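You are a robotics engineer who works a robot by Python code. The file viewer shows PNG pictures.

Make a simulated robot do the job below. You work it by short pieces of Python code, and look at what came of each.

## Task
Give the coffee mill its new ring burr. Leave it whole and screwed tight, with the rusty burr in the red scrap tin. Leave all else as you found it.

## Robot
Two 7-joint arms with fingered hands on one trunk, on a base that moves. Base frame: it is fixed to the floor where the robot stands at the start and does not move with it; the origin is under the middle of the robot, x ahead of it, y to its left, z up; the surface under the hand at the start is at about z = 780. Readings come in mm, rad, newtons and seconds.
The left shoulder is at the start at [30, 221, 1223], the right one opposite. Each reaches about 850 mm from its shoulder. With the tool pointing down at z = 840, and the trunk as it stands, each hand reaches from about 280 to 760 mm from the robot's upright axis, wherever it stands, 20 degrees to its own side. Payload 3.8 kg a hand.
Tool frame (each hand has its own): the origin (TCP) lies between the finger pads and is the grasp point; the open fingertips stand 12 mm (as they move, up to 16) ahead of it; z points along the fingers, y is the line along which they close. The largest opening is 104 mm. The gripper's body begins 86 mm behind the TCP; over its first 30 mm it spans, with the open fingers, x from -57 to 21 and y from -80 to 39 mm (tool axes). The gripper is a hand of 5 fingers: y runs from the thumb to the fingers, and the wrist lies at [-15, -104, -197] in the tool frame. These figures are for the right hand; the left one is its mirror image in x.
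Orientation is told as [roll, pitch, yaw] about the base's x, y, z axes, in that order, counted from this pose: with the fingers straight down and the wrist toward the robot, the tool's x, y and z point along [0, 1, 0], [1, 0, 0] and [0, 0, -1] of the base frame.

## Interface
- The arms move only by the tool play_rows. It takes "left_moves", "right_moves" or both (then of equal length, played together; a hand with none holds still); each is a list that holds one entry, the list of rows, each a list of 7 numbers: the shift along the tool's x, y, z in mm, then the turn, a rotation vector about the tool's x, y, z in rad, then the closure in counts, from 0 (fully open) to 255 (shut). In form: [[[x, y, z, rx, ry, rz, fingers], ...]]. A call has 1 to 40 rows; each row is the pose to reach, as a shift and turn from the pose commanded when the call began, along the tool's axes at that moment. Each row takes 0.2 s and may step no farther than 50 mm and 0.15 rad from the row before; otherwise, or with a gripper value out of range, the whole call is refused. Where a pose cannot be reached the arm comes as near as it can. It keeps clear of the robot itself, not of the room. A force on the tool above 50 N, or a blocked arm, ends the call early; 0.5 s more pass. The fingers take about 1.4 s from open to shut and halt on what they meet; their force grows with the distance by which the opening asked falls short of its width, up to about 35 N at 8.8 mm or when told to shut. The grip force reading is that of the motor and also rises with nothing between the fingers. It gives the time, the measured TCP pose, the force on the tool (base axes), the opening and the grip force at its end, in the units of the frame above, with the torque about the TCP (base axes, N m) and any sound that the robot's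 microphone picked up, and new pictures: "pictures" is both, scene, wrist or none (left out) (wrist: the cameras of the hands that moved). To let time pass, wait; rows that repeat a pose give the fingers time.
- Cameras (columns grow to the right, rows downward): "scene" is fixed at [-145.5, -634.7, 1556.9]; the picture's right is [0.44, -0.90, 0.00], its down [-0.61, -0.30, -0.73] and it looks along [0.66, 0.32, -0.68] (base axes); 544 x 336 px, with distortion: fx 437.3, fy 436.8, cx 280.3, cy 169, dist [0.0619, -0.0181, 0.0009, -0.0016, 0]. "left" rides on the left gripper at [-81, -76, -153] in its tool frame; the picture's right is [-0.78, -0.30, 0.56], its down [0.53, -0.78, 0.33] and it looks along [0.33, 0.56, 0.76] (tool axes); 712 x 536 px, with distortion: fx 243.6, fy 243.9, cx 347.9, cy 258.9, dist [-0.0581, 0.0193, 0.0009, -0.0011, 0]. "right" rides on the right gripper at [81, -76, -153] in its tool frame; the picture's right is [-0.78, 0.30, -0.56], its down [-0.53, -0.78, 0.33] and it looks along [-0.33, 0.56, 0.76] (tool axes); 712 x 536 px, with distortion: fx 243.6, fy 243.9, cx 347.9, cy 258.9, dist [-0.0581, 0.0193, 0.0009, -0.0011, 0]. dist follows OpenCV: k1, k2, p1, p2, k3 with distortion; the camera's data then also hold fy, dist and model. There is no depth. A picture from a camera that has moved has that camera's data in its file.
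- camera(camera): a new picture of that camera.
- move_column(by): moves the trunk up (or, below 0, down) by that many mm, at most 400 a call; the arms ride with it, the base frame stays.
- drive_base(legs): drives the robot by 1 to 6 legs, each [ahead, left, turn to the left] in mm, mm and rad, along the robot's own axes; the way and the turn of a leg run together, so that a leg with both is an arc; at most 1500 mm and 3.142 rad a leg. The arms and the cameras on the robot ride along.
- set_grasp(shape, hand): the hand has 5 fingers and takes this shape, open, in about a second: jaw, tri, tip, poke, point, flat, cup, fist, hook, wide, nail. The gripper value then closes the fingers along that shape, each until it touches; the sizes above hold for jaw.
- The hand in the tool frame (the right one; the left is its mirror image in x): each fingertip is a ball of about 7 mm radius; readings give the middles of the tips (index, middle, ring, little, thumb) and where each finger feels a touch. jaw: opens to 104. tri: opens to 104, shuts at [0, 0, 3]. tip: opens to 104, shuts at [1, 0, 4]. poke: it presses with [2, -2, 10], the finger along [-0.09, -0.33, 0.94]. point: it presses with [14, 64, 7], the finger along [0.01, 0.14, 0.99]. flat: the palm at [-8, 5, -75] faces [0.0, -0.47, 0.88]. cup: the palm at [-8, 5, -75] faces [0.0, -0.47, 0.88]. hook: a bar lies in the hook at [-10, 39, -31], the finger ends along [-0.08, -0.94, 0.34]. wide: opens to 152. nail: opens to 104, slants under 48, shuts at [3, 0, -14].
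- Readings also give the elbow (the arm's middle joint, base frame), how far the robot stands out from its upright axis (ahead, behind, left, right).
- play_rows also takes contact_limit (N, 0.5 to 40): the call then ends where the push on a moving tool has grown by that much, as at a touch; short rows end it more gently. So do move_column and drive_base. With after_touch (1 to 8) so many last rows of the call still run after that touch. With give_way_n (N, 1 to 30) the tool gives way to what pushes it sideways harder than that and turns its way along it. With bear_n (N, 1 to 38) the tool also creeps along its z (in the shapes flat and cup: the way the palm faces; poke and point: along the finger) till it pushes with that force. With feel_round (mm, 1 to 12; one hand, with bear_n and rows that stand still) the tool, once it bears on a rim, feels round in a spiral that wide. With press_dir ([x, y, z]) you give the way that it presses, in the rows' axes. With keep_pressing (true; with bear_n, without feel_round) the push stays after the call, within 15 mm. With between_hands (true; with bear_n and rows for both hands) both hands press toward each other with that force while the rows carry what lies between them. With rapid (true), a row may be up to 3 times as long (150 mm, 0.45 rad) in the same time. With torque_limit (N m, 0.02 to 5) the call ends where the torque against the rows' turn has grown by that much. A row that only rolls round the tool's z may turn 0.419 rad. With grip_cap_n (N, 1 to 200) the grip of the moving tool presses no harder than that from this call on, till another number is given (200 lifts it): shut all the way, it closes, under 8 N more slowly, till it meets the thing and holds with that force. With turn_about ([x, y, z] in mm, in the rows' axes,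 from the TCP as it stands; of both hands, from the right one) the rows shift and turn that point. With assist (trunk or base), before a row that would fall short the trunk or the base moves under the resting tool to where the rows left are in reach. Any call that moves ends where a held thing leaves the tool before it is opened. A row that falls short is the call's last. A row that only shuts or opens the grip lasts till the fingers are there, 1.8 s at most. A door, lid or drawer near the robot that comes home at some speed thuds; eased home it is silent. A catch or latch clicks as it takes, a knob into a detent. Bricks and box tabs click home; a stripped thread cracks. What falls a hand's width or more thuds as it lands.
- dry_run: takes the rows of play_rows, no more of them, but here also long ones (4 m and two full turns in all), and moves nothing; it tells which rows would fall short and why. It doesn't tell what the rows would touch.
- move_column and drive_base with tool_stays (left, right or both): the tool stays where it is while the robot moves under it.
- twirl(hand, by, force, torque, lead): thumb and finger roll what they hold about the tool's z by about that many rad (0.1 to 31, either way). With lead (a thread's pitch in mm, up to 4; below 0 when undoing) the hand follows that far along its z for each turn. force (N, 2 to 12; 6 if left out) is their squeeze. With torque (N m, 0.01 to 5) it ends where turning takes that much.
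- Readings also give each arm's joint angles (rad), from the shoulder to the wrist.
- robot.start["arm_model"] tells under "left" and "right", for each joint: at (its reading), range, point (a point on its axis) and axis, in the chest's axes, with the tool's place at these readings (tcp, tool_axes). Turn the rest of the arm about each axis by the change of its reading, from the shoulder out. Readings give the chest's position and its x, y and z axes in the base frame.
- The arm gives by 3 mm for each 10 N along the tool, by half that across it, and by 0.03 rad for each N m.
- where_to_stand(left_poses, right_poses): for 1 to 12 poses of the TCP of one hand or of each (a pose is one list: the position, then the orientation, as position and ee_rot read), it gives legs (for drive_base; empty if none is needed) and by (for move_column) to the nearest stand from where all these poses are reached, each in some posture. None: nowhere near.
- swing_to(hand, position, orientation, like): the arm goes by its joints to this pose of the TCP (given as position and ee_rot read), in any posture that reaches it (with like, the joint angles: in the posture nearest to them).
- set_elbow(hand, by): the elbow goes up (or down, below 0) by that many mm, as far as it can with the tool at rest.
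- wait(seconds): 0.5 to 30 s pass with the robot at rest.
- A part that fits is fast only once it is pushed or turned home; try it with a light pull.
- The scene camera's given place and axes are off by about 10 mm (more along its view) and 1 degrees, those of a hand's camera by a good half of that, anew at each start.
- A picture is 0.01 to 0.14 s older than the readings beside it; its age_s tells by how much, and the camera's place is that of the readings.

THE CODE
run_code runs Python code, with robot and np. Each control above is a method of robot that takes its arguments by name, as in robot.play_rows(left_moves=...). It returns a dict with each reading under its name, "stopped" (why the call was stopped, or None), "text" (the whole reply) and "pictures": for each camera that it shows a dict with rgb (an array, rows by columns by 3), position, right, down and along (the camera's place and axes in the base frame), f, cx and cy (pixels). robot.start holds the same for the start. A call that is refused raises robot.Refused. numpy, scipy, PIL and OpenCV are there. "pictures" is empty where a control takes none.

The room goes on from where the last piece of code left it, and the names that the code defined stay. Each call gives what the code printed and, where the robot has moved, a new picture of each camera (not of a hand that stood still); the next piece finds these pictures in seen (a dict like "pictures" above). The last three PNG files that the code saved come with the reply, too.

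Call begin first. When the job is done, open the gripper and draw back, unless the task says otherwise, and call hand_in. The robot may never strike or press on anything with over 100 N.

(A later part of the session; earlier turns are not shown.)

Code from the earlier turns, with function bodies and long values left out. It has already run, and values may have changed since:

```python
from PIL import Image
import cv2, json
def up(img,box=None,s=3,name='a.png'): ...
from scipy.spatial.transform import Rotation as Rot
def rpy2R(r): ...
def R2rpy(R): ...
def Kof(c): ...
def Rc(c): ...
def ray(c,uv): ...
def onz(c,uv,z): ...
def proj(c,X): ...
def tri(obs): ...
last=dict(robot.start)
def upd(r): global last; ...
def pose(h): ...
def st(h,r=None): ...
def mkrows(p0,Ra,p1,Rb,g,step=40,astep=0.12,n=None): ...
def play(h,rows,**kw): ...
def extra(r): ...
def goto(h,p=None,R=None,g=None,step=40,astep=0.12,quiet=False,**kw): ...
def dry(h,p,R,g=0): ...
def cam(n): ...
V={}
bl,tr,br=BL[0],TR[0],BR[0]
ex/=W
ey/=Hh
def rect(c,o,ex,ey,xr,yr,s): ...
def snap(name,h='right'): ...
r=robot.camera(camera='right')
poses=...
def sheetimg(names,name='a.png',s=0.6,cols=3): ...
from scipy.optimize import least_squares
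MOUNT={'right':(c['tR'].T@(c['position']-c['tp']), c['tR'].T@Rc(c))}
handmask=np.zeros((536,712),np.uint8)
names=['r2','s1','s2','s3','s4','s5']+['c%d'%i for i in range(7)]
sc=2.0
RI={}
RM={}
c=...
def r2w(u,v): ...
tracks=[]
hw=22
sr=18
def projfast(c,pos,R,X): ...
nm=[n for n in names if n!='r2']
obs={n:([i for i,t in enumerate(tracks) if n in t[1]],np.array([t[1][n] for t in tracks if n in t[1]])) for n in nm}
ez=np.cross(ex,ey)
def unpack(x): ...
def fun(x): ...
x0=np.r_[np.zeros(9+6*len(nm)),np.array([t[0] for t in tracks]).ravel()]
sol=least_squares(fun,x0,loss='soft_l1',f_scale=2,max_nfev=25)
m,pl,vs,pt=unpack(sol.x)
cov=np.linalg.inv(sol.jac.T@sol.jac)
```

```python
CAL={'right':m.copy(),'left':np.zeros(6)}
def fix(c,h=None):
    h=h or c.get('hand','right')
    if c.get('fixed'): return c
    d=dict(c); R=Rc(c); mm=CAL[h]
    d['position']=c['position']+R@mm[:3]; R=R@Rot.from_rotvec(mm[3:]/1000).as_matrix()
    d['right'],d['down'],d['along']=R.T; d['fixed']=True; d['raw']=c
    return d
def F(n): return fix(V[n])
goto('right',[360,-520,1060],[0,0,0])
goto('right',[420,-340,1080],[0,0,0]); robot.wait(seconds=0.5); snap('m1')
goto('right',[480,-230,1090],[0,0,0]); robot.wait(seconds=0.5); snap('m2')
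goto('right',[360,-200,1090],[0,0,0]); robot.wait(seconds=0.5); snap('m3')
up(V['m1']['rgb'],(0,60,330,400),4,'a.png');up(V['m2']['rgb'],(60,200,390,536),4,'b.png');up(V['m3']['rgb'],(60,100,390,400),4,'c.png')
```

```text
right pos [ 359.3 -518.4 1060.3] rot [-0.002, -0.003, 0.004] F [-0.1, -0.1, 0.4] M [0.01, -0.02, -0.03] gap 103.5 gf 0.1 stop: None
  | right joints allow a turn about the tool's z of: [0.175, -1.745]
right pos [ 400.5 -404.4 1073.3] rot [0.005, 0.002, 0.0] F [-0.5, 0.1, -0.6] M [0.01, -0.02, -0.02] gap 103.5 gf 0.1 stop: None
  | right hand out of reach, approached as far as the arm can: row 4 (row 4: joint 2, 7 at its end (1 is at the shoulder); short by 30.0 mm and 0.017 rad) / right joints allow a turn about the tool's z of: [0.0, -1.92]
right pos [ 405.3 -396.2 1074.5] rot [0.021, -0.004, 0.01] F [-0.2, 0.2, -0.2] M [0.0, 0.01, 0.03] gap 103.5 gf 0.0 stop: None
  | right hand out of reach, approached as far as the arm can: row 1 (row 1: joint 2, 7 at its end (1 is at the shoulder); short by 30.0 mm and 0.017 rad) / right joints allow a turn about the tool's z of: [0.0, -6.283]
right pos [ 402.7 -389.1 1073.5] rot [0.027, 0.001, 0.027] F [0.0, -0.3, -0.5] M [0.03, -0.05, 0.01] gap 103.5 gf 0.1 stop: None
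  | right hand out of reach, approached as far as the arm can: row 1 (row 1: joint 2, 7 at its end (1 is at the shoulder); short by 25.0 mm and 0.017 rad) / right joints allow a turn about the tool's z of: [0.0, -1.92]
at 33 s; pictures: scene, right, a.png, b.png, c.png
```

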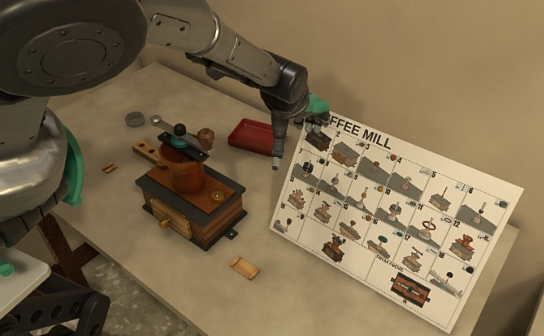

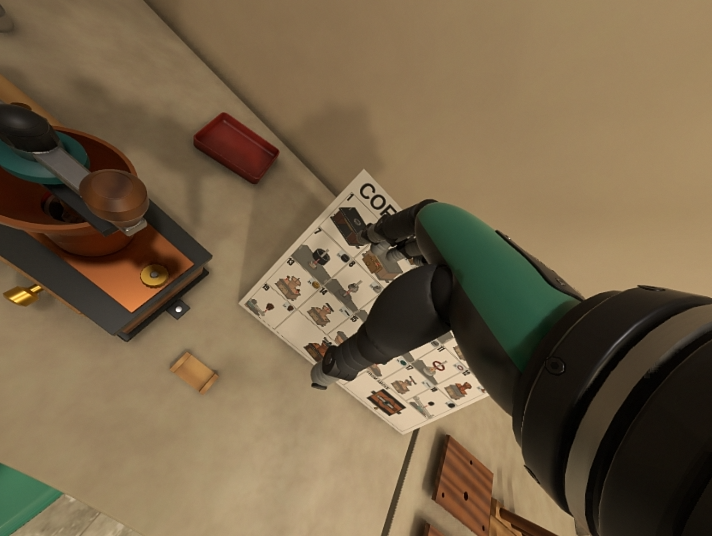

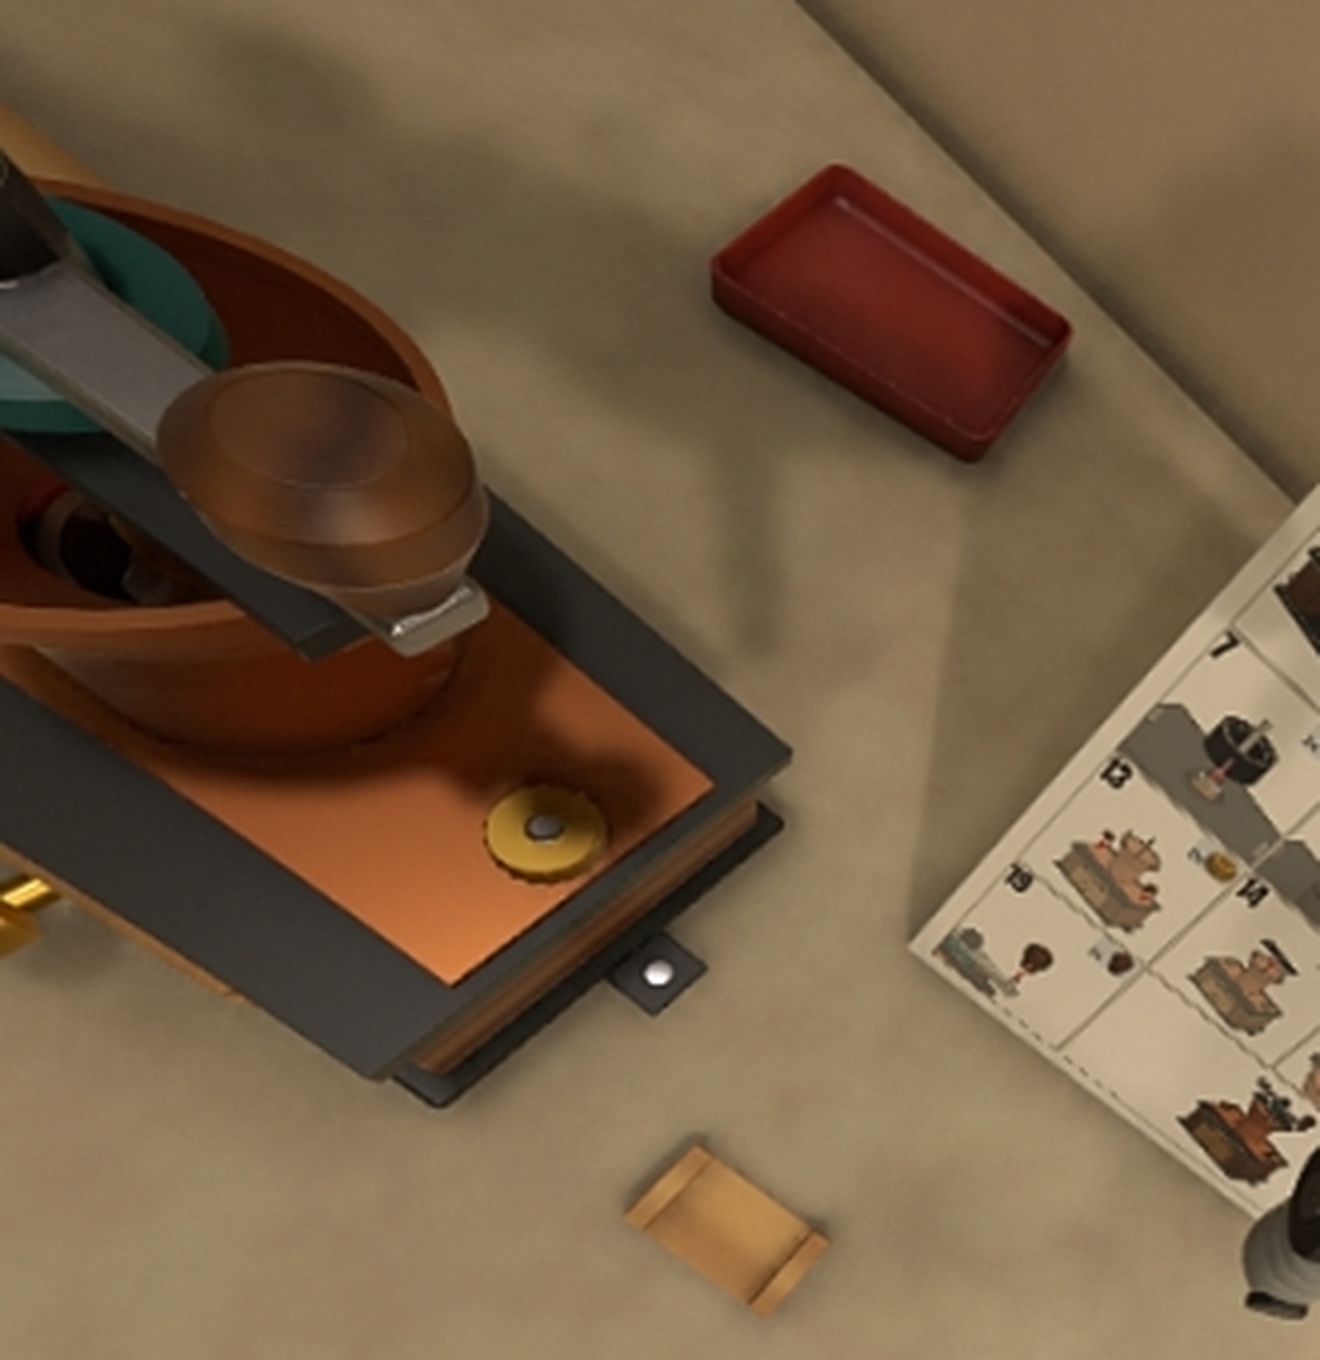

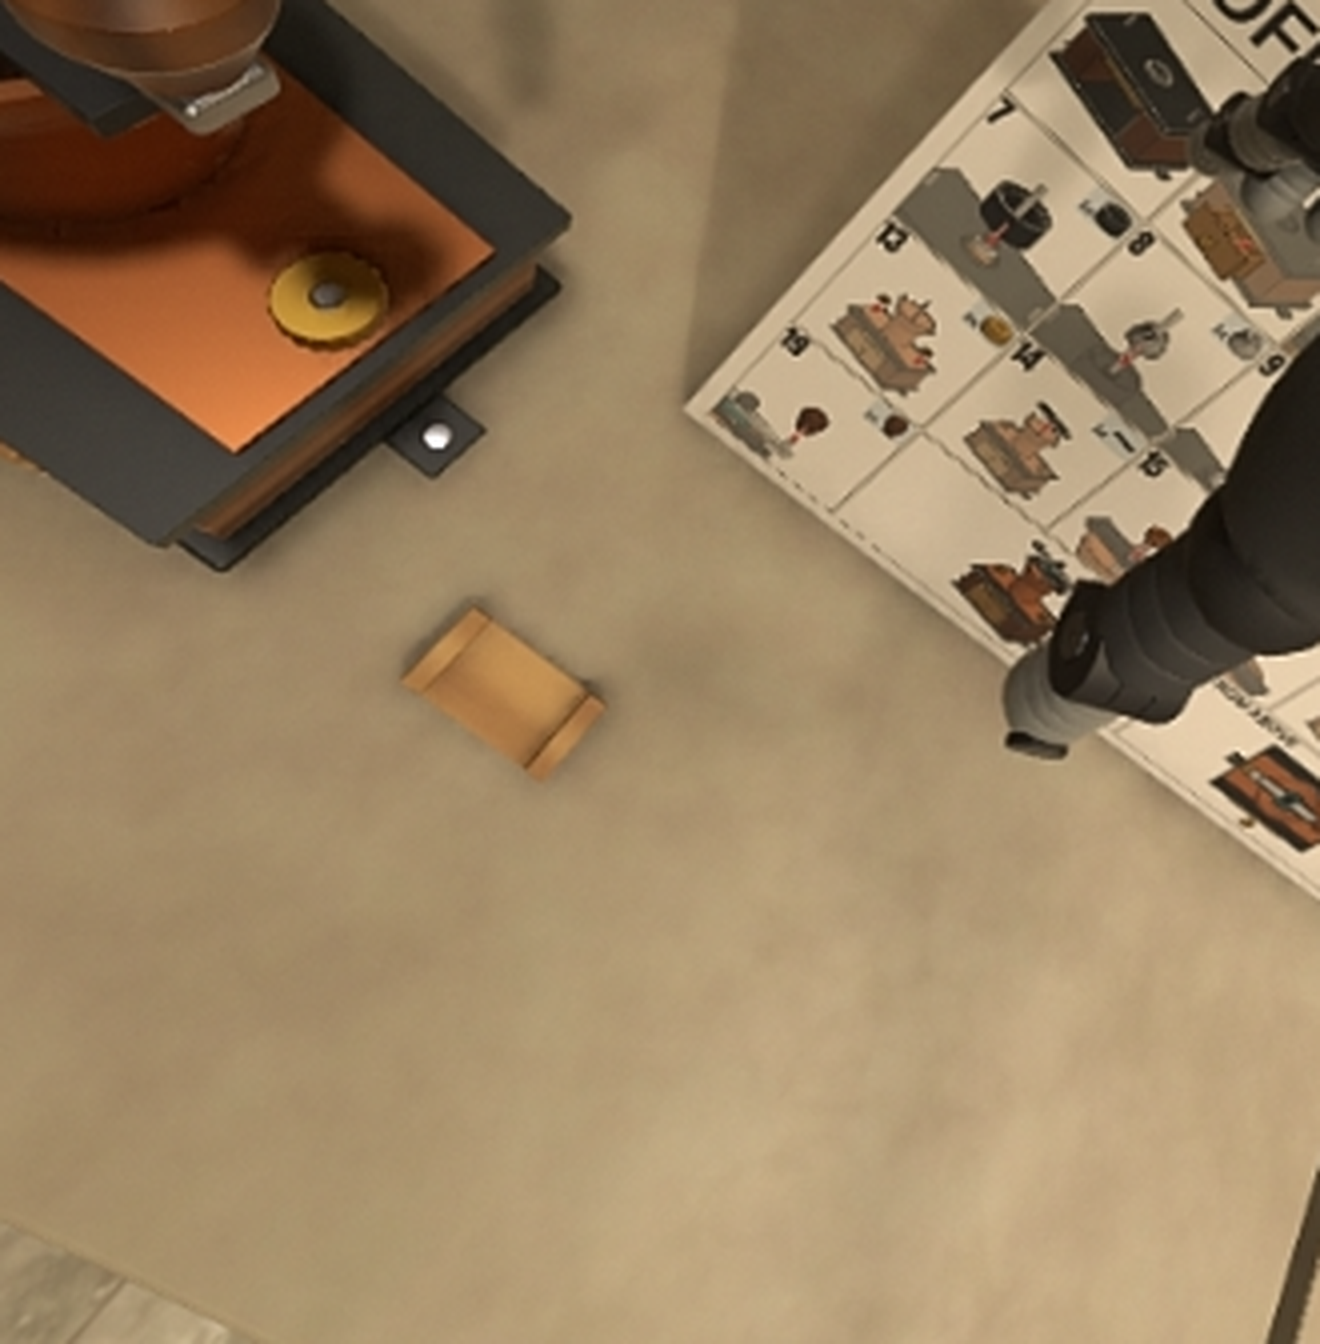

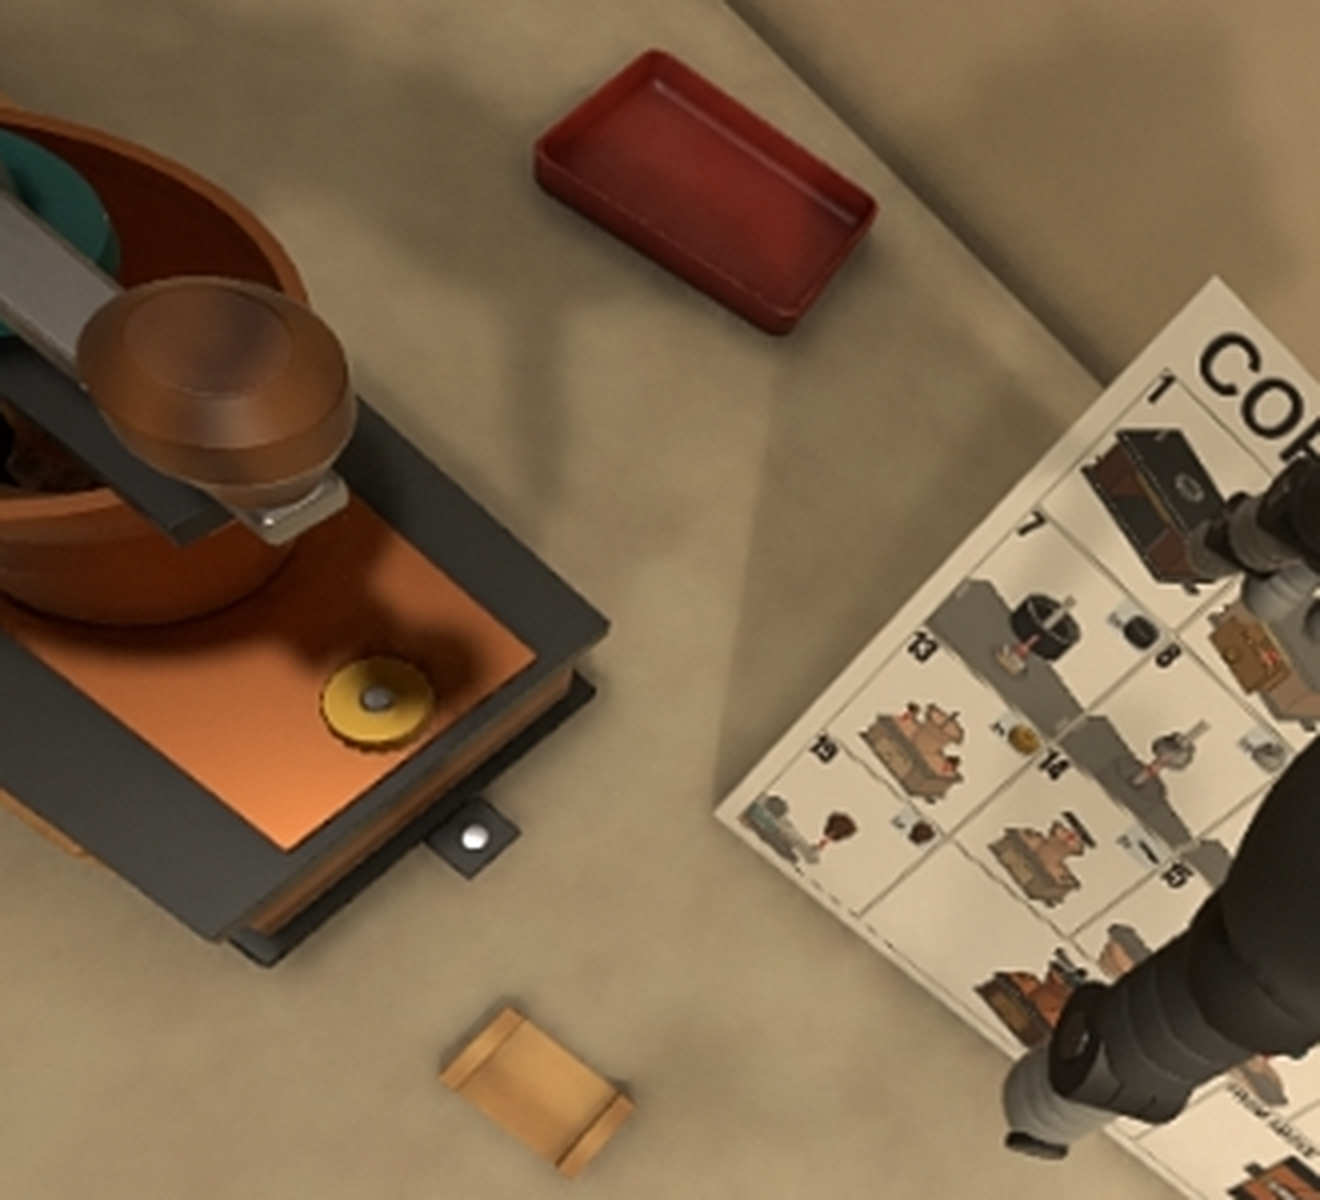

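```python
print(last['right_joint angles'],last['right_elbow'],last['chest position'],last['chest axes'],last['trunk travel left (down, up)'])
AM=robot.start['arm_model']
def chest(): return np.array(last['chest position'],float),np.array(last['chest axes'],float).T
def fk(h,q,ch=None):
    a=AM[h]; R=np.eye(3); t=np.zeros(3); pts=[]; axs=[]
    for i in range(7):
        p=np.array(a['point'][i]); ax=np.array(a['axis'][i]); ax=ax/np.linalg.norm(ax)
        pts.append(R@p+t); axs.append(R@ax)
        Ri=Rot.from_rotvec(ax*(q[i]-a['at'][i])).as_matrix()
        t=R@(p-Ri@p)+t; R=R@Ri
    cp,cR=ch or chest()
    return cp+cR@(R@np.array(a['tcp'])+t), cR@R@np.array(a['tool_axes']).T, np.array(pts)@cR.T+cp, np.array(axs)@cR.T
p_,R_,pts,_=fk('right',last['right_joint angles']);print(p_,R2rpy(R_),last['right_position'],last['right_ee_rot']);print(pts)
RNG=np.array(AM['right']['range'])
def ik(h,p,R,q0,w=0.3,ch=None):
    if np.ndim(R)==1:R=rpy2R(R)
    q0=np.clip(q0,RNG[:,0]+1e-3,RNG[:,1]-1e-3)
    def f(q):
        pp,RR,_,_=fk(h,q,ch)
        return np.r_[pp-p,Rot.from_matrix(RR@R.T).as_rotvec()*200,w*(q-q0)]
    s=least_squares(f,q0,bounds=(RNG[:,0],RNG[:,1]),max_nfev=60)
    return s.x,np.linalg.norm(s.fun[:6])
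qR0=np.array(AM['right']['at'])
for p in [(404,-147,1020),(404,-147,1130),(380,-230,890),(428,-60,890),(546,60,800),(303,-335,800),(725,-140,820),(635,213,800),(445,137,800)]:
    q,e=ik('right',np.array(p,float),[0,0,0],qR0);print(p,q,round(e,1),fk('right',q)[2][3])
```

```text
[0.175, 2.566, -0.501, 2.21, -0.595, 0.244, 2.993] [30.5, -392.0, 1462.4] [-10.1, 0.6, 1225.1] [[0.9977, 0.0, -0.0683], [0.0, 1.0, -0.0002], [0.0683, 0.0002, 0.9977]] [-297.0, 159.0]
[ 402.32 -388.07 1074.44] [ 0.03 -0.    0.03] [402.7, -389.1, 1073.5] [0.027, 0.001, 0.027]
[[  29.62 -151.5  1222.61]
 [  29.63 -220.6  1222.62]
 [  21.82 -268.28 1295.64]
 [  30.12 -391.46 1461.29]
 [ 125.25 -411.35 1411.89]
 [ 298.24 -411.11 1271.13]
 [ 331.29 -409.04 1227.29]]
(404, -147, 1020) [ 1.05  1.04 -1.    2.42  0.8  -1.6   1.19] 0.0 [ 179.92 -459.37 1141.69]
(404, -147, 1130) [ 1.26  0.92 -0.8   2.35  1.07 -1.85  1.13] 0.0 [ 217.8  -439.68 1170.22]
(380, -230, 890) [ 0.87  1.4  -1.29  2.4   0.49 -1.07  1.27] 0.0 [  90.98 -503.51 1174.18]
(428, -60, 890) [ 0.9   0.69 -1.26  2.12  0.37 -1.51  1.29] 0.0 [ 214.78 -385.05 1065.05]
(546, 60, 800) [ 0.98  0.13 -1.34  1.24  0.31 -1.2   1.22] 0.0 [ 265.29 -228.54 1047.82]
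(303, -335, 800) [ 0.81  1.69 -1.67  2.3   0.   -0.61  1.56] 0.0 [  24.73 -514.07 1223.79]
(725, -140, 820) [ 1.26 -0.01 -1.15  0.19  0.88 -0.63  0.32] 5.0 [ 304.99 -190.08 1125.69]
(635, 213, 800) [ 1.18 -0.4  -1.57  0.41  0.55 -0.75  1.23] 57.4 [ 260.13  -79.27 1108.41]
(445, 137, 800) [ 0.91  0.01 -1.46  1.39  0.2  -1.41  1.42] 0.0 [ 249.46 -192.76 1030.13]
at 33 s; pictures: none, as the robot has not moved
```

```python
def arm(h): print(h,'q',last[h+'_joint angles'],'elbow',last[h+'_elbow'])
r=upd(robot.set_elbow(hand='right',by=-300)); st('right'); arm('right'); extra(r)
```

```text
right pos [ 402.7 -389.5 1073.5] rot [0.027, 0.001, 0.027] F [0.2, -0.6, -0.4] M [0.0, -0.04, -0.02] gap 103.5 gf 0.1 stop: None
right q [0.175, 2.564, -0.501, 2.21, -0.595, 0.244, 2.991] elbow [30.5, -392.0, 1462.4]
  | right hand out of reach, approached as far as the arm can: row 1
at 33 s; pictures: scene
```

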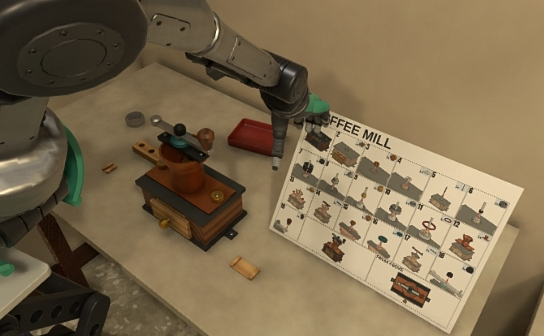

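```python
def simswing(h,q1,n=10):
    q0=np.array(last[h+'_joint angles'])
    for t in np.linspace(0,1,n+1):
        p,R,pts,_=fk(h,q0+(q1-q0)*t); print(round(t,1),p.round(),R2rpy(R),'wrist',pts[5].round(),'elbow',pts[3].round())
q,e=ik('right',np.array([400,-380,1140.]),[0,0,0],qR0);print(q,e);simswing('right',q)
```

```text
[ 0.47  0.82  0.4   2.19  0.97 -2.01  0.23] 0.014057411470866357
0.0 [ 402. -388. 1074.] [ 0.03 -0.    0.03] wrist [ 298. -411. 1271.] elbow [  30. -392. 1461.]
0.1 [ 467. -341. 1112.] [ 0.07 -0.33  0.15] wrist [ 311. -394. 1264.] elbow [  29. -429. 1430.]
0.2 [ 515. -319. 1168.] [ 0.06 -0.63  0.16] wrist [ 322. -377. 1265.] elbow [  30. -460. 1393.]
0.3 [ 544. -323. 1225.] [ 0.05 -0.87  0.06] wrist [ 329. -362. 1272.] elbow [  34. -484. 1352.]
0.4 [ 555. -350. 1267.] [ 0.1  -1.   -0.15] wrist [ 332. -351. 1284.] elbow [  40. -501. 1308.]
0.5 [ 551. -385. 1283.] [ 0.18 -1.   -0.41] wrist [ 332. -345. 1299.] elbow [  50. -511. 1263.]
0.6 [ 536. -416. 1272.] [ 0.17 -0.88 -0.55] wrist [ 328. -345. 1314.] elbow [  62. -512. 1217.]
0.7 [ 512. -431. 1242.] [ 0.1  -0.68 -0.57] wrist [ 322. -350. 1327.] elbow [  77. -506. 1172.]
0.8 [ 481. -426. 1203.] [ 0.02 -0.44 -0.47] wrist [ 314. -362. 1337.] elbow [  93. -492. 1130.]
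0.9 [ 443. -406. 1167.] [-0.02 -0.2  -0.29] wrist [ 304. -377. 1341.] elbow [ 111. -470. 1091.]
1.0 [ 400. -380. 1140.] [0. 0. 0.] wrist [ 296. -395. 1337.] elbow [ 129. -442. 1057.]
at 33 s; pictures: none, as the robot has not moved
```

```python
def swing(h,p,o,like=None):
    if np.ndim(o)==2:o=R2rpy(o)
    kw={} if like is None else dict(like=[float(x) for x in like])
    r=upd(robot.swing_to(hand=h,position=[float(x) for x in p],orientation=[float(x) for x in o],**kw)); st(h); arm(h); extra(r); return r
qg=np.array([1.1,0.9,-0.8,2.1,1.0,-1.6,0.9])
q,e=ik('right',np.array([440,-310,1110.]),[0,0,0],qg);print(q,e);simswing('right',q,5)
swing('right',[440,-310,1110],[0,0,0],q)
robot.wait(seconds=0.5); snap('m2');
```

```text
[ 0.65  1.37 -0.24  2.21  1.23 -1.45  0.67] 0.011103013682390533
0.0 [ 402. -388. 1074.] [ 0.03 -0.    0.03] wrist [ 298. -411. 1271.] elbow [  30. -392. 1461.]
0.2 [ 485. -354. 1136.] [ 0.13 -0.46  0.04] wrist [ 307. -401. 1263.] elbow [  18. -442. 1415.]
0.4 [ 527. -372. 1187.] [ 0.18 -0.72 -0.18] wrist [ 317. -385. 1263.] elbow [  17. -480. 1359.]
0.6 [ 530. -397. 1184.] [ 0.17 -0.66 -0.39] wrist [ 326. -366. 1271.] elbow [  29. -504. 1298.]
0.8 [ 500. -376. 1142.] [ 0.06 -0.37 -0.34] wrist [ 333. -345. 1286.] elbow [  53. -513. 1238.]
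1.0 [ 440. -310. 1110.] [ 0.  0. -0.] wrist [ 336. -325. 1307.] elbow [  89. -506. 1184.]
right pos [ 440.9 -309.1 1109.6] rot [-0.003, 0.002, -0.002] F [0.4, 0.6, 0.3] M [0.02, 0.0, -0.01] gap 103.5 gf 0.1 stop: None
right q [0.642, 1.363, -0.239, 2.206, 1.216, -1.454, 0.675] elbow [89.8, -503.5, 1183.1]
at 37 s; pictures: scene, right
```

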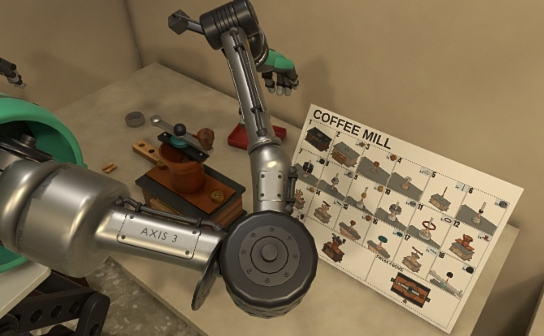

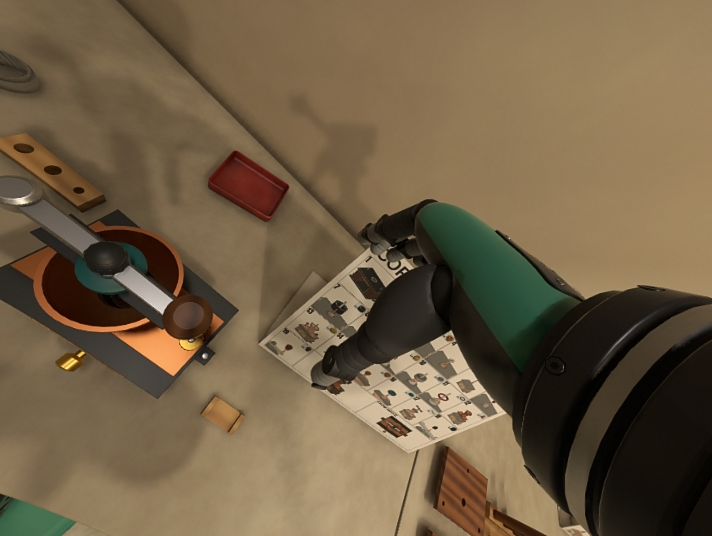

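```python
r=upd(robot.drive_base(legs=[[-80,0,0]])); print(r['text'])
robot.wait(seconds=0.5); snap('m3');
def mark(n,X,box,s=4,name='a.png',c=None,lines=None):
    c=c or F(n); im=Image.fromarray(np.asarray(c['rgb']).astype(np.uint8)).crop(box); im=im.resize((int(im.width*s),int(im.height*s)),Image.BICUBIC); a=np.array(im)
    cvt=lambda X:((proj(c,np.array(X,float).reshape(-1,3))-np.array(box[:2])+0.5)*s-0.5)
    if X is not None and len(X):
        for u in cvt(X): cv2.drawMarker(a,(int(round(u[0])),int(round(u[1]))),(0,255,0),cv2.MARKER_CROSS,10,1)
    for Ln in (lines or []):
        cv2.polylines(a,[np.round(cvt(Ln)*16).astype(np.int32)],False,(0,255,255),1,cv2.LINE_AA,4)
    if name: Image.fromarray(a).save(name)
    return a
def grid(n,box,s=4,name='a.png',c=None,gain=1.0,gamma=1.0,stepg=10):
    c=c or V[n]; im=Image.fromarray(np.asarray(c['rgb']).astype(np.uint8)).crop(box); im=im.resize((int(im.width*s),int(im.height*s)),Image.BICUBIC); a=np.array(im)
    a=np.clip(255*(a/255.)**gamma*gain,0,255).astype(np.uint8)
    for u in range((box[0]//stepg+1)*stepg,box[2],stepg):
        x=int((u-box[0]+0.5)*s); cv2.line(a,(x,0),(x,8),(255,255,0),1)
        if u%(2*stepg)==0: cv2.putText(a,str(u),(x-12,20),0,0.4,(255,255,0),1)
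    for v in range((box[1]//stepg+1)*stepg,box[3],stepg):
        y=int((v-box[1]+0.5)*s); cv2.line(a,(0,y),(8,y),(255,255,0),1)
        if v%(2*stepg)==0: cv2.putText(a,str(v),(10,y+4),0,0.4,(255,255,0),1)
    if name: Image.fromarray(a).save(name)
    return a
def px(box,s,x,y): return (box[0]+(x+0.5)/s-0.5, box[1]+(y+0.5)/s-0.5)
grid('m3',(0,80,300,400),4)
```

```text
time_s: 38.9
left_position: [277.5, 321.4, 990.1]
left_ee_rot: [0.0, 0.002, 0.001]
left_ft_force: [0.5, 0.6, 0.1]
left_moment: [0.01, 0.08, 0.01]
left_finger_gap: 103.7
left_grip_force: 0.0
left_shape: jaw
left_fingertips: [[-4.8, 57.5, 2.8], [9.7, 58.4, 4.1], [28.4, 60.3, 0.3], [42.8, 56.5, -19.0], [0.2, -58.6, 2.5]]
left_joint angles: [-0.211, 0.616, 0.454, 2.506, 0.726, -1.632, 0.255]
left_elbow: [-89.0, 400.9, 994.4]
right_position: [361.5, -309.7, 1108.7]
right_ee_rot: [-0.001, 0.002, -0.002]
right_ft_force: [0.3, 0.4, 0.2]
right_moment: [0.01, 0.03, 0.02]
right_finger_gap: 103.5
right_grip_force: 0.0
right_shape: jaw
right_fingertips: [[6.2, 57.4, 2.9], [-11.4, 58.7, 3.8], [-27.9, 59.2, 0.2], [-43.2, 56.9, -18.8], [-0.8, -58.5, 2.7]]
right_joint angles: [0.644, 1.363, -0.241, 2.206, 1.216, -1.452, 0.675]
right_elbow: [10.2, -505.6, 1182.7]
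trunk travel left (down, up): [-298.0, 158.0]
robot x, y, heading: [-79.7, 0.1, 0.002]
stands out: [518.0, 361.0, 475.0, 580.0]
chest position: [-88.8, 0.9, 1228.1]
chest axes: [[0.9976, 0.0, -0.069], [0.0, 1.0, 0.0], [0.069, 0.0, 0.9976]]
at 39 s; pictures: scene, right, left, a.png
```

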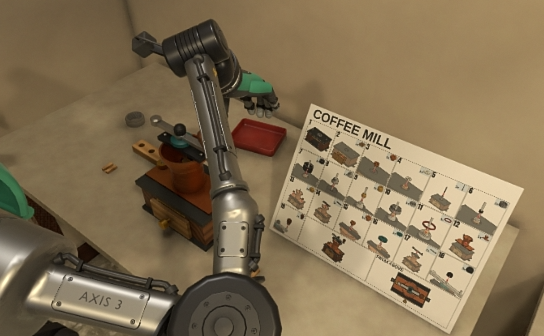

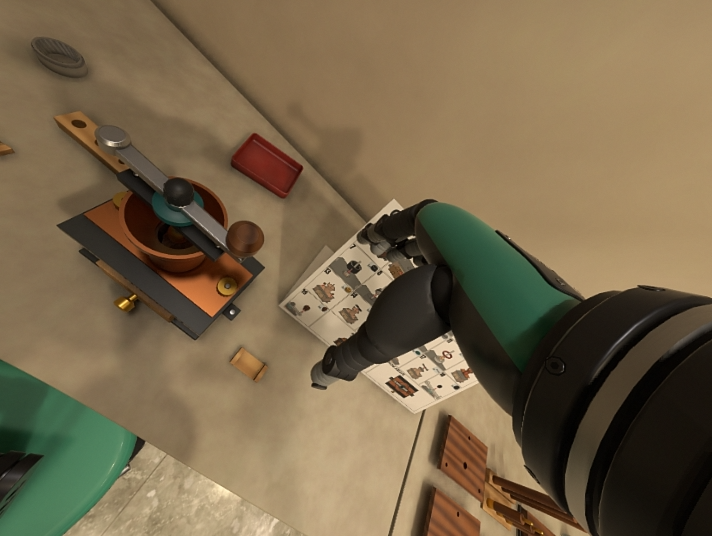

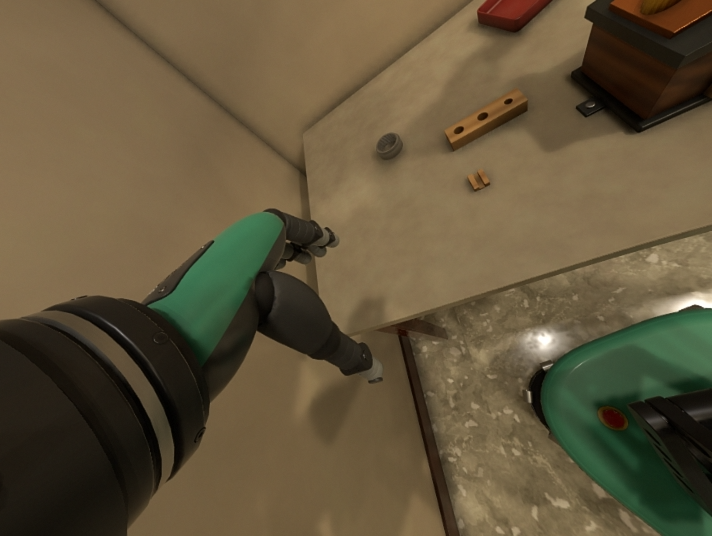

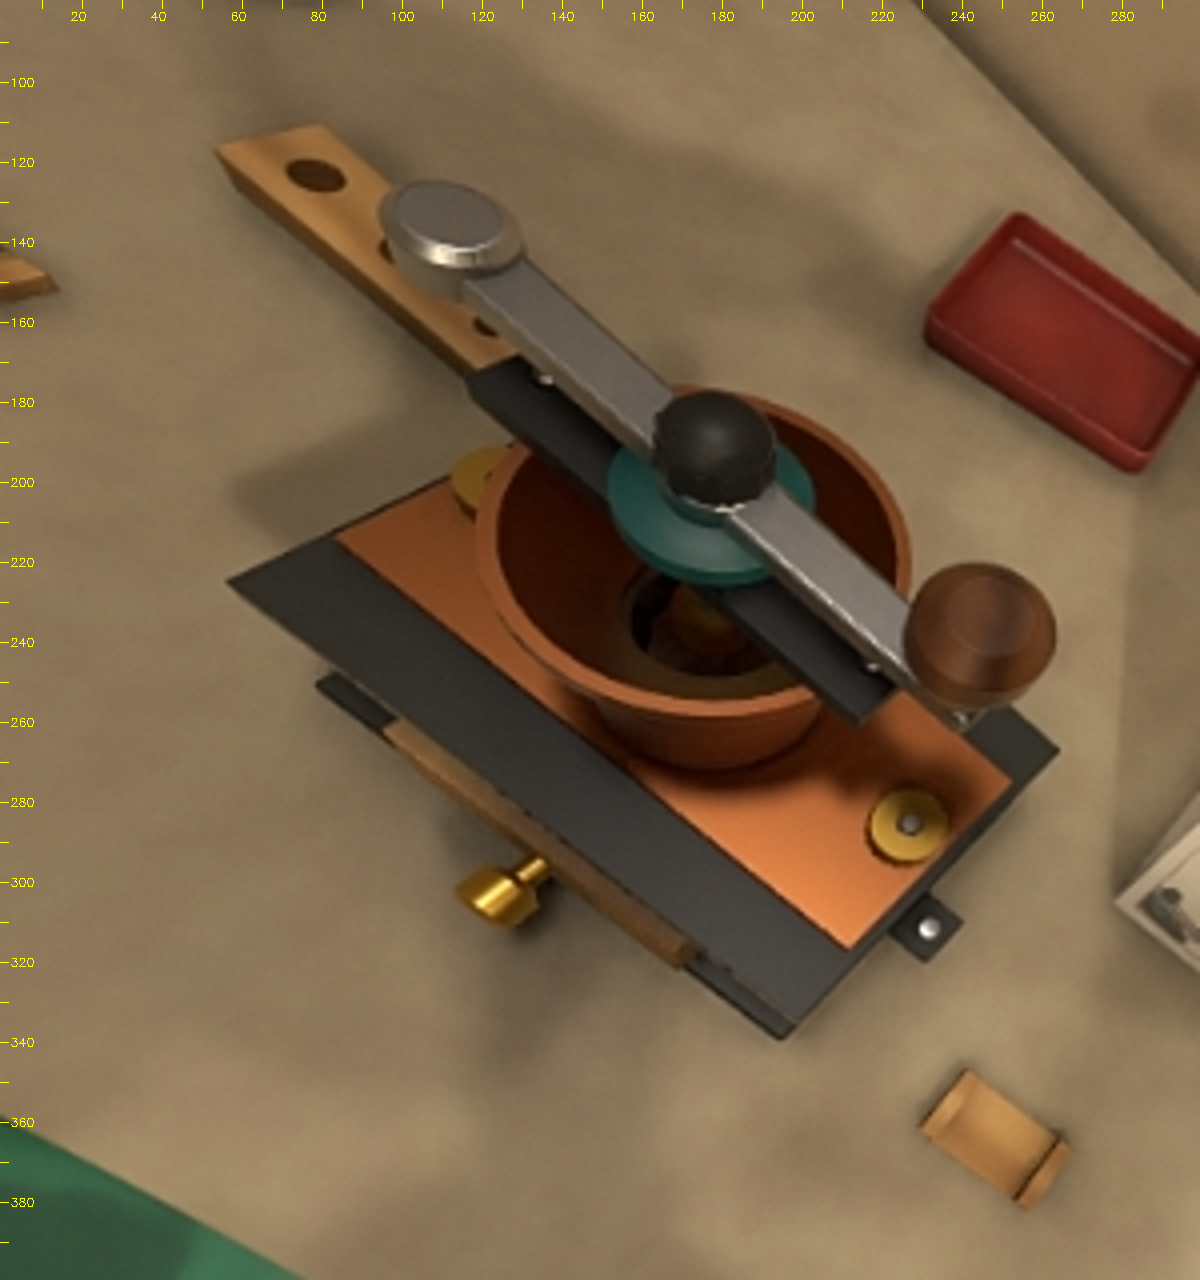

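```python
def settle(t=0.5): return upd(robot.wait(seconds=t))
def camat(h,p,o):
    R=rpy2R(o) if np.ndim(o)==1 else o
    s=1 if h=='right' else -1
    return np.array(p)+R@np.array([81*s,-76,-153]), R@np.array([-0.33*s,0.56,0.76])
print(camat('right',[390,-340,1030],[0,-0.7,0.25]))
goto('right',[385,-345,1060],[0,-0.45,0.15]); settle(); snap('m4'); arm('right')
goto('right',[385,-345,990],[0,-0.9,0.25]); settle(); snap('m5'); arm('right')
grid('m4',(0,60,330,400),4,'a.png');grid('m5',(0,0,330,400),3.5,'b.png');
```

```text
(array([ 218.14, -300.28, 1098.06]), array([ 0.97, -0.09, -0.22]))
right pos [ 383.9 -345.1 1060.4] rot [0.0, -0.457, 0.148] F [0.1, 0.8, -0.2] M [0.0, 0.01, 0.0] gap 103.6 gf 0.1 stop: None
  | right joints allow a turn about the tool's z of: [2.269, -6.283]
right q [0.759, 1.901, -0.918, 2.304, 0.592, -0.349, 1.168] elbow [-84.5, -504.6, 1291.1]
right pos [ 386.1 -344.9  990.6] rot [0.01, -0.901, 0.24] F [-0.6, -0.3, 0.0] M [0.04, 0.0, 0.01] gap 103.6 gf 0.1 stop: None
  | right joints allow a turn about the tool's z of: [1.745, -0.175]
right q [1.981, 1.848, -2.492, 2.129, -1.585, -0.44, 2.779] elbow [-100.7, -506.0, 1179.9]
at 43 s; pictures: scene, right, a.png, b.png
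```

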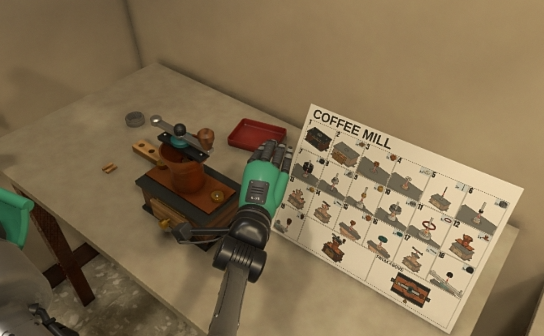

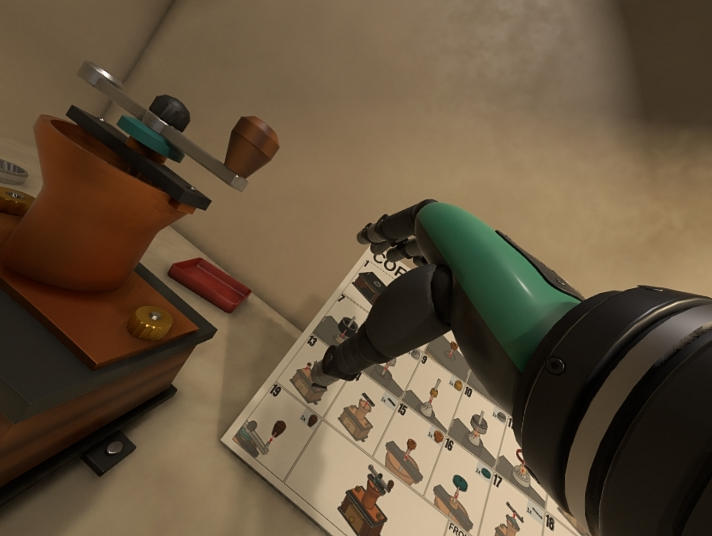

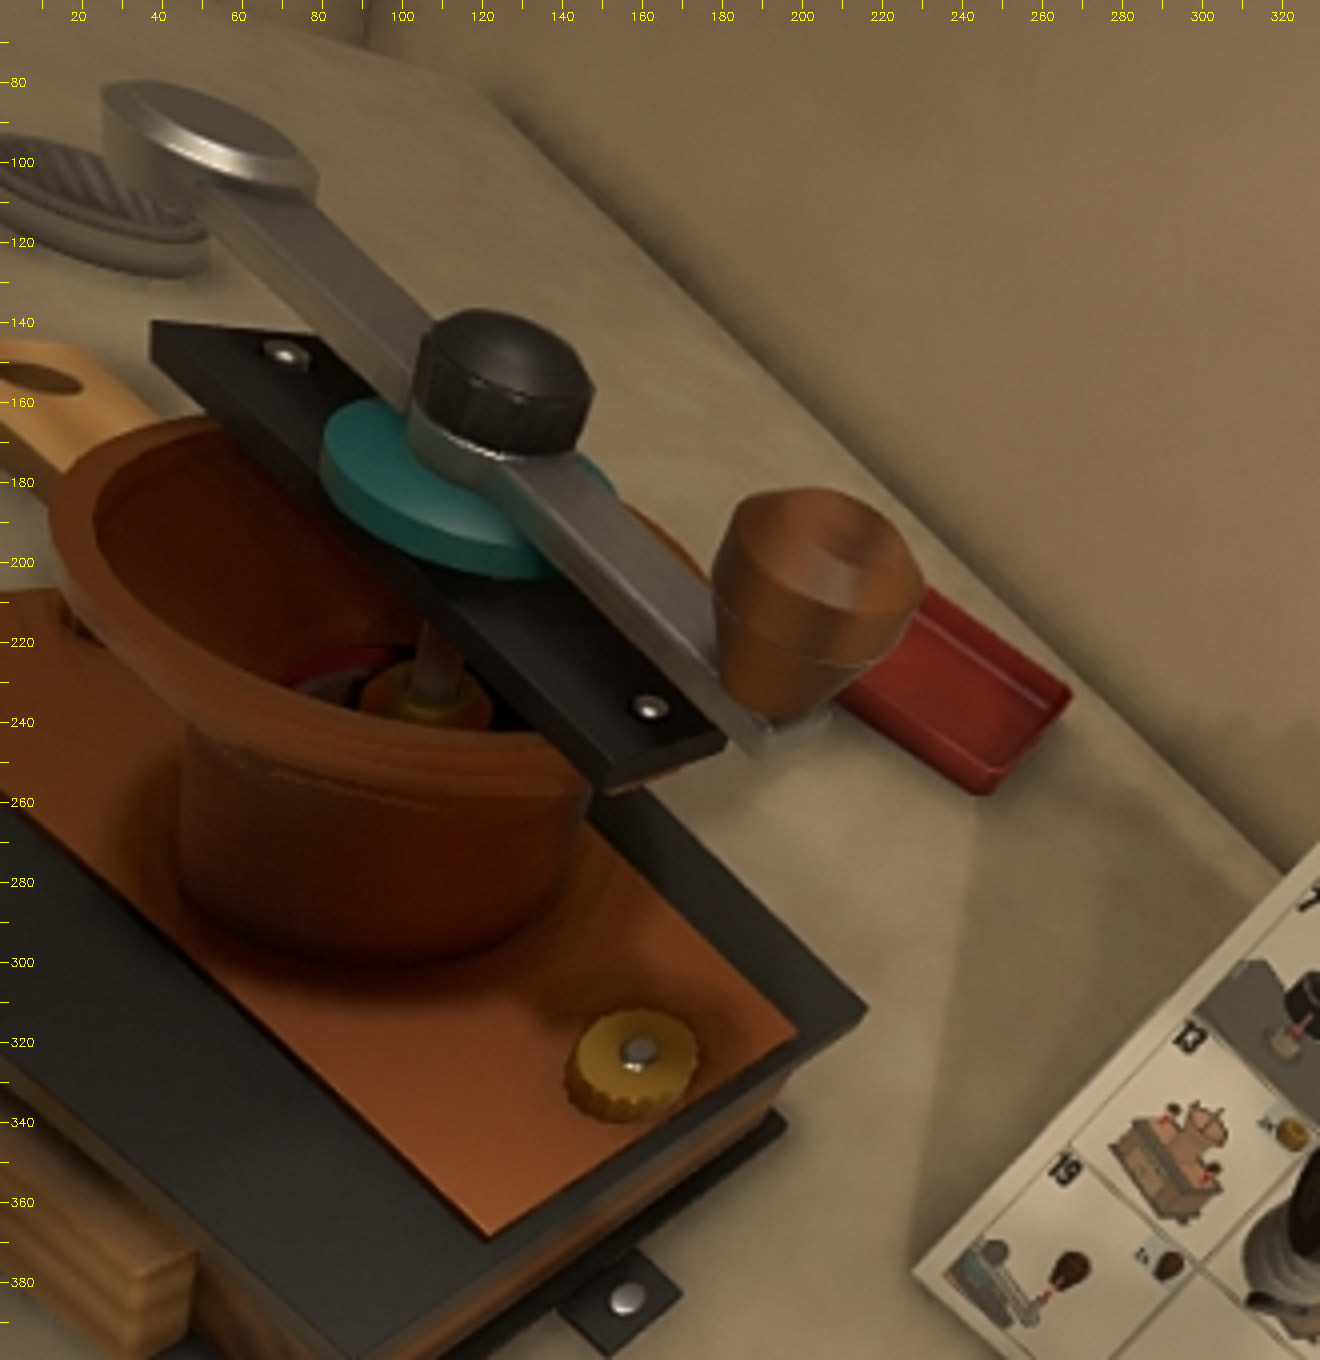

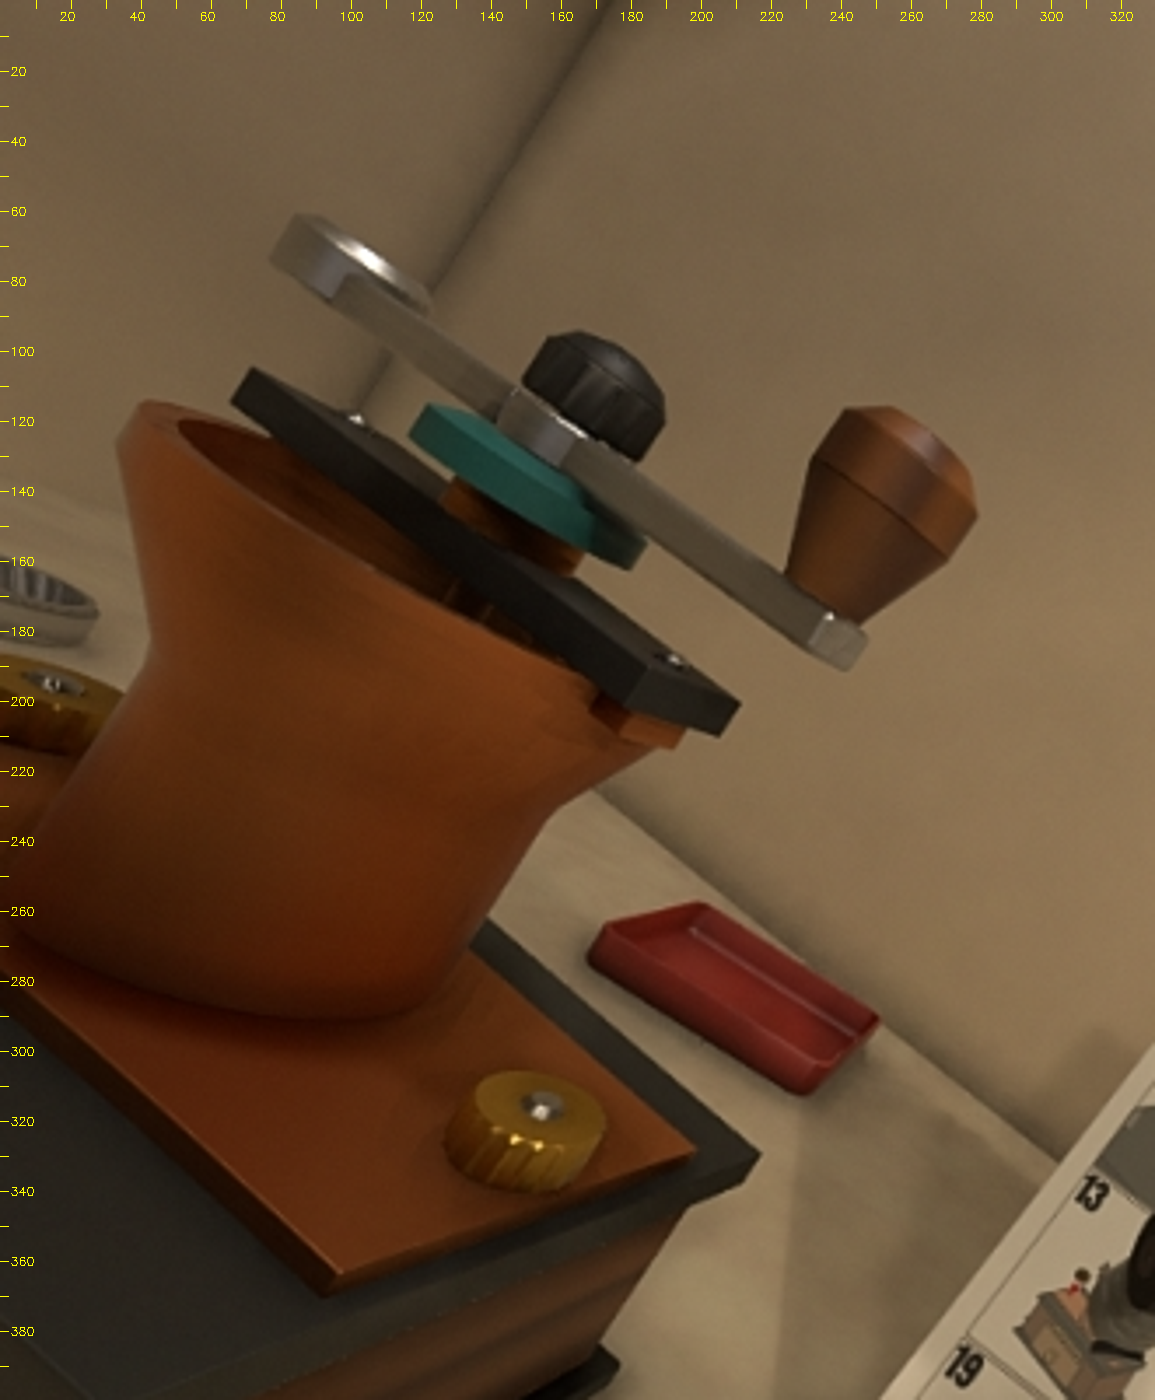

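```python
B={'m1':((0,60),4),'m3':((0,80),4),'m4':((0,60),4),'m5':((0,0),3.5),'r1':((130,350),4)}
pts={'studR':{'m1':(544,827),'m3':(910,824),'m4':(639,1050),'m5':(543,1104)},
'plFR':{'m1':(452,986),'m3':(850,949),'m4':(490,1238),'m5':(337,1276)},
'plBR':{'m1':(716,786),'m3':(1012,783),'m4':(797,1032),'m5':(697,1153)},
'plFL':{'m3':(334,538),'r1':(184,461)},
'tabR':{'m1':(657,973),'m3':(929,928),'m4':(627,1298)},
'pinL':{'m3':(546,379),'m4':(286,354),'m5':(357,418)},
'pinR':{'m3':(873,666),'m4':(650,707),'m5':(675,660)},
'brFL':{'m4':(151,320),'m5':(253,367),'m3':(468,377)},
'brFR':{'m4':(611,770),'m5':(647,668),'m1':(300,645)},
'brBR':{'m4':(727,738),'m5':(741,705)},
'boxBR':{'m1':(792,752),'m3':(1060,750),'m4':(869,1008),'m5':(762,1154)},
'boxFL':{'m3':(226,581),'r1':(83,549)},
'cw':{'m3':(445,218),'r1':(470,536),'m4':(212,118)},
'knob':{'m1':(320,438),'m3':(987,612)},
'studL':{'r1':(343,343),'m5':(55,682)}}
W3={}
for k,d in pts.items():
    X,e=tri([(F(n),px(B[n][0],B[n][1],*uv)) for n,uv in d.items()]); W3[k]=X; print(k,X,[x.tolist() for x in e])
```

```text
studR [ 383.96 -231.66  891.32] [[0.1, 0.3], [0.1, 0.0], [1.2, -0.3], [-1.8, -0.3]]
plFR [ 340.1  -238.42  876.85] [[-0.0, 0.5], [0.1, 0.1], [1.5, -1.1], [-2.4, 0.3]]
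plBR [ 421.5  -254.9   876.88] [[0.2, 0.3], [0.2, 0.1], [1.1, -0.1], [-1.9, -0.5]]
plFL [379.62 -42.32 876.45] [[-0.0, 0.0], [0.0, -0.0]]
tabR [ 377.26 -262.62  785.95] [[0.2, 0.3], [-0.2, 0.0], [0.1, -0.4]]
pinL [410.36 -97.39 987.18] [[0.8, 0.4], [1.8, -0.1], [-2.6, -1.2]]
pinR [ 389.26 -200.94  987.3 ] [[0.3, 0.1], [1.5, 0.3], [-2.0, -1.0]]
brFL [400.15 -85.38 985.01] [[3.3, 0.0], [-2.8, -1.2], [-0.0, 0.5]]
brFR [ 374.33 -206.95  985.05] [[2.0, -1.2], [-1.4, 0.2], [-0.7, 1.1]]
brBR [ 395.37 -214.79  986.52] [[1.8, 0.6], [-1.8, -1.0]]
boxBR [ 445.68 -264.63  871.86] [[0.3, 0.1], [0.2, 0.4], [0.7, -0.3], [-1.5, -0.3]]
boxFL [355.97 -31.29 868.98] [[0.0, -0.0], [-0.0, 0.0]]
cw [ 414.39  -76.46 1021.15] [[0.5, 0.4], [-1.4, 0.9], [1.9, 0.3]]
knob [ 387.46 -219.99 1051.72] [[0.4, -0.9], [-0.2, 0.6]]
studL [418.72 -65.41 890.4 ] [[0.9, -0.5], [-2.1, -0.6]]
at 43 s; pictures: none, as the robot has not moved
```

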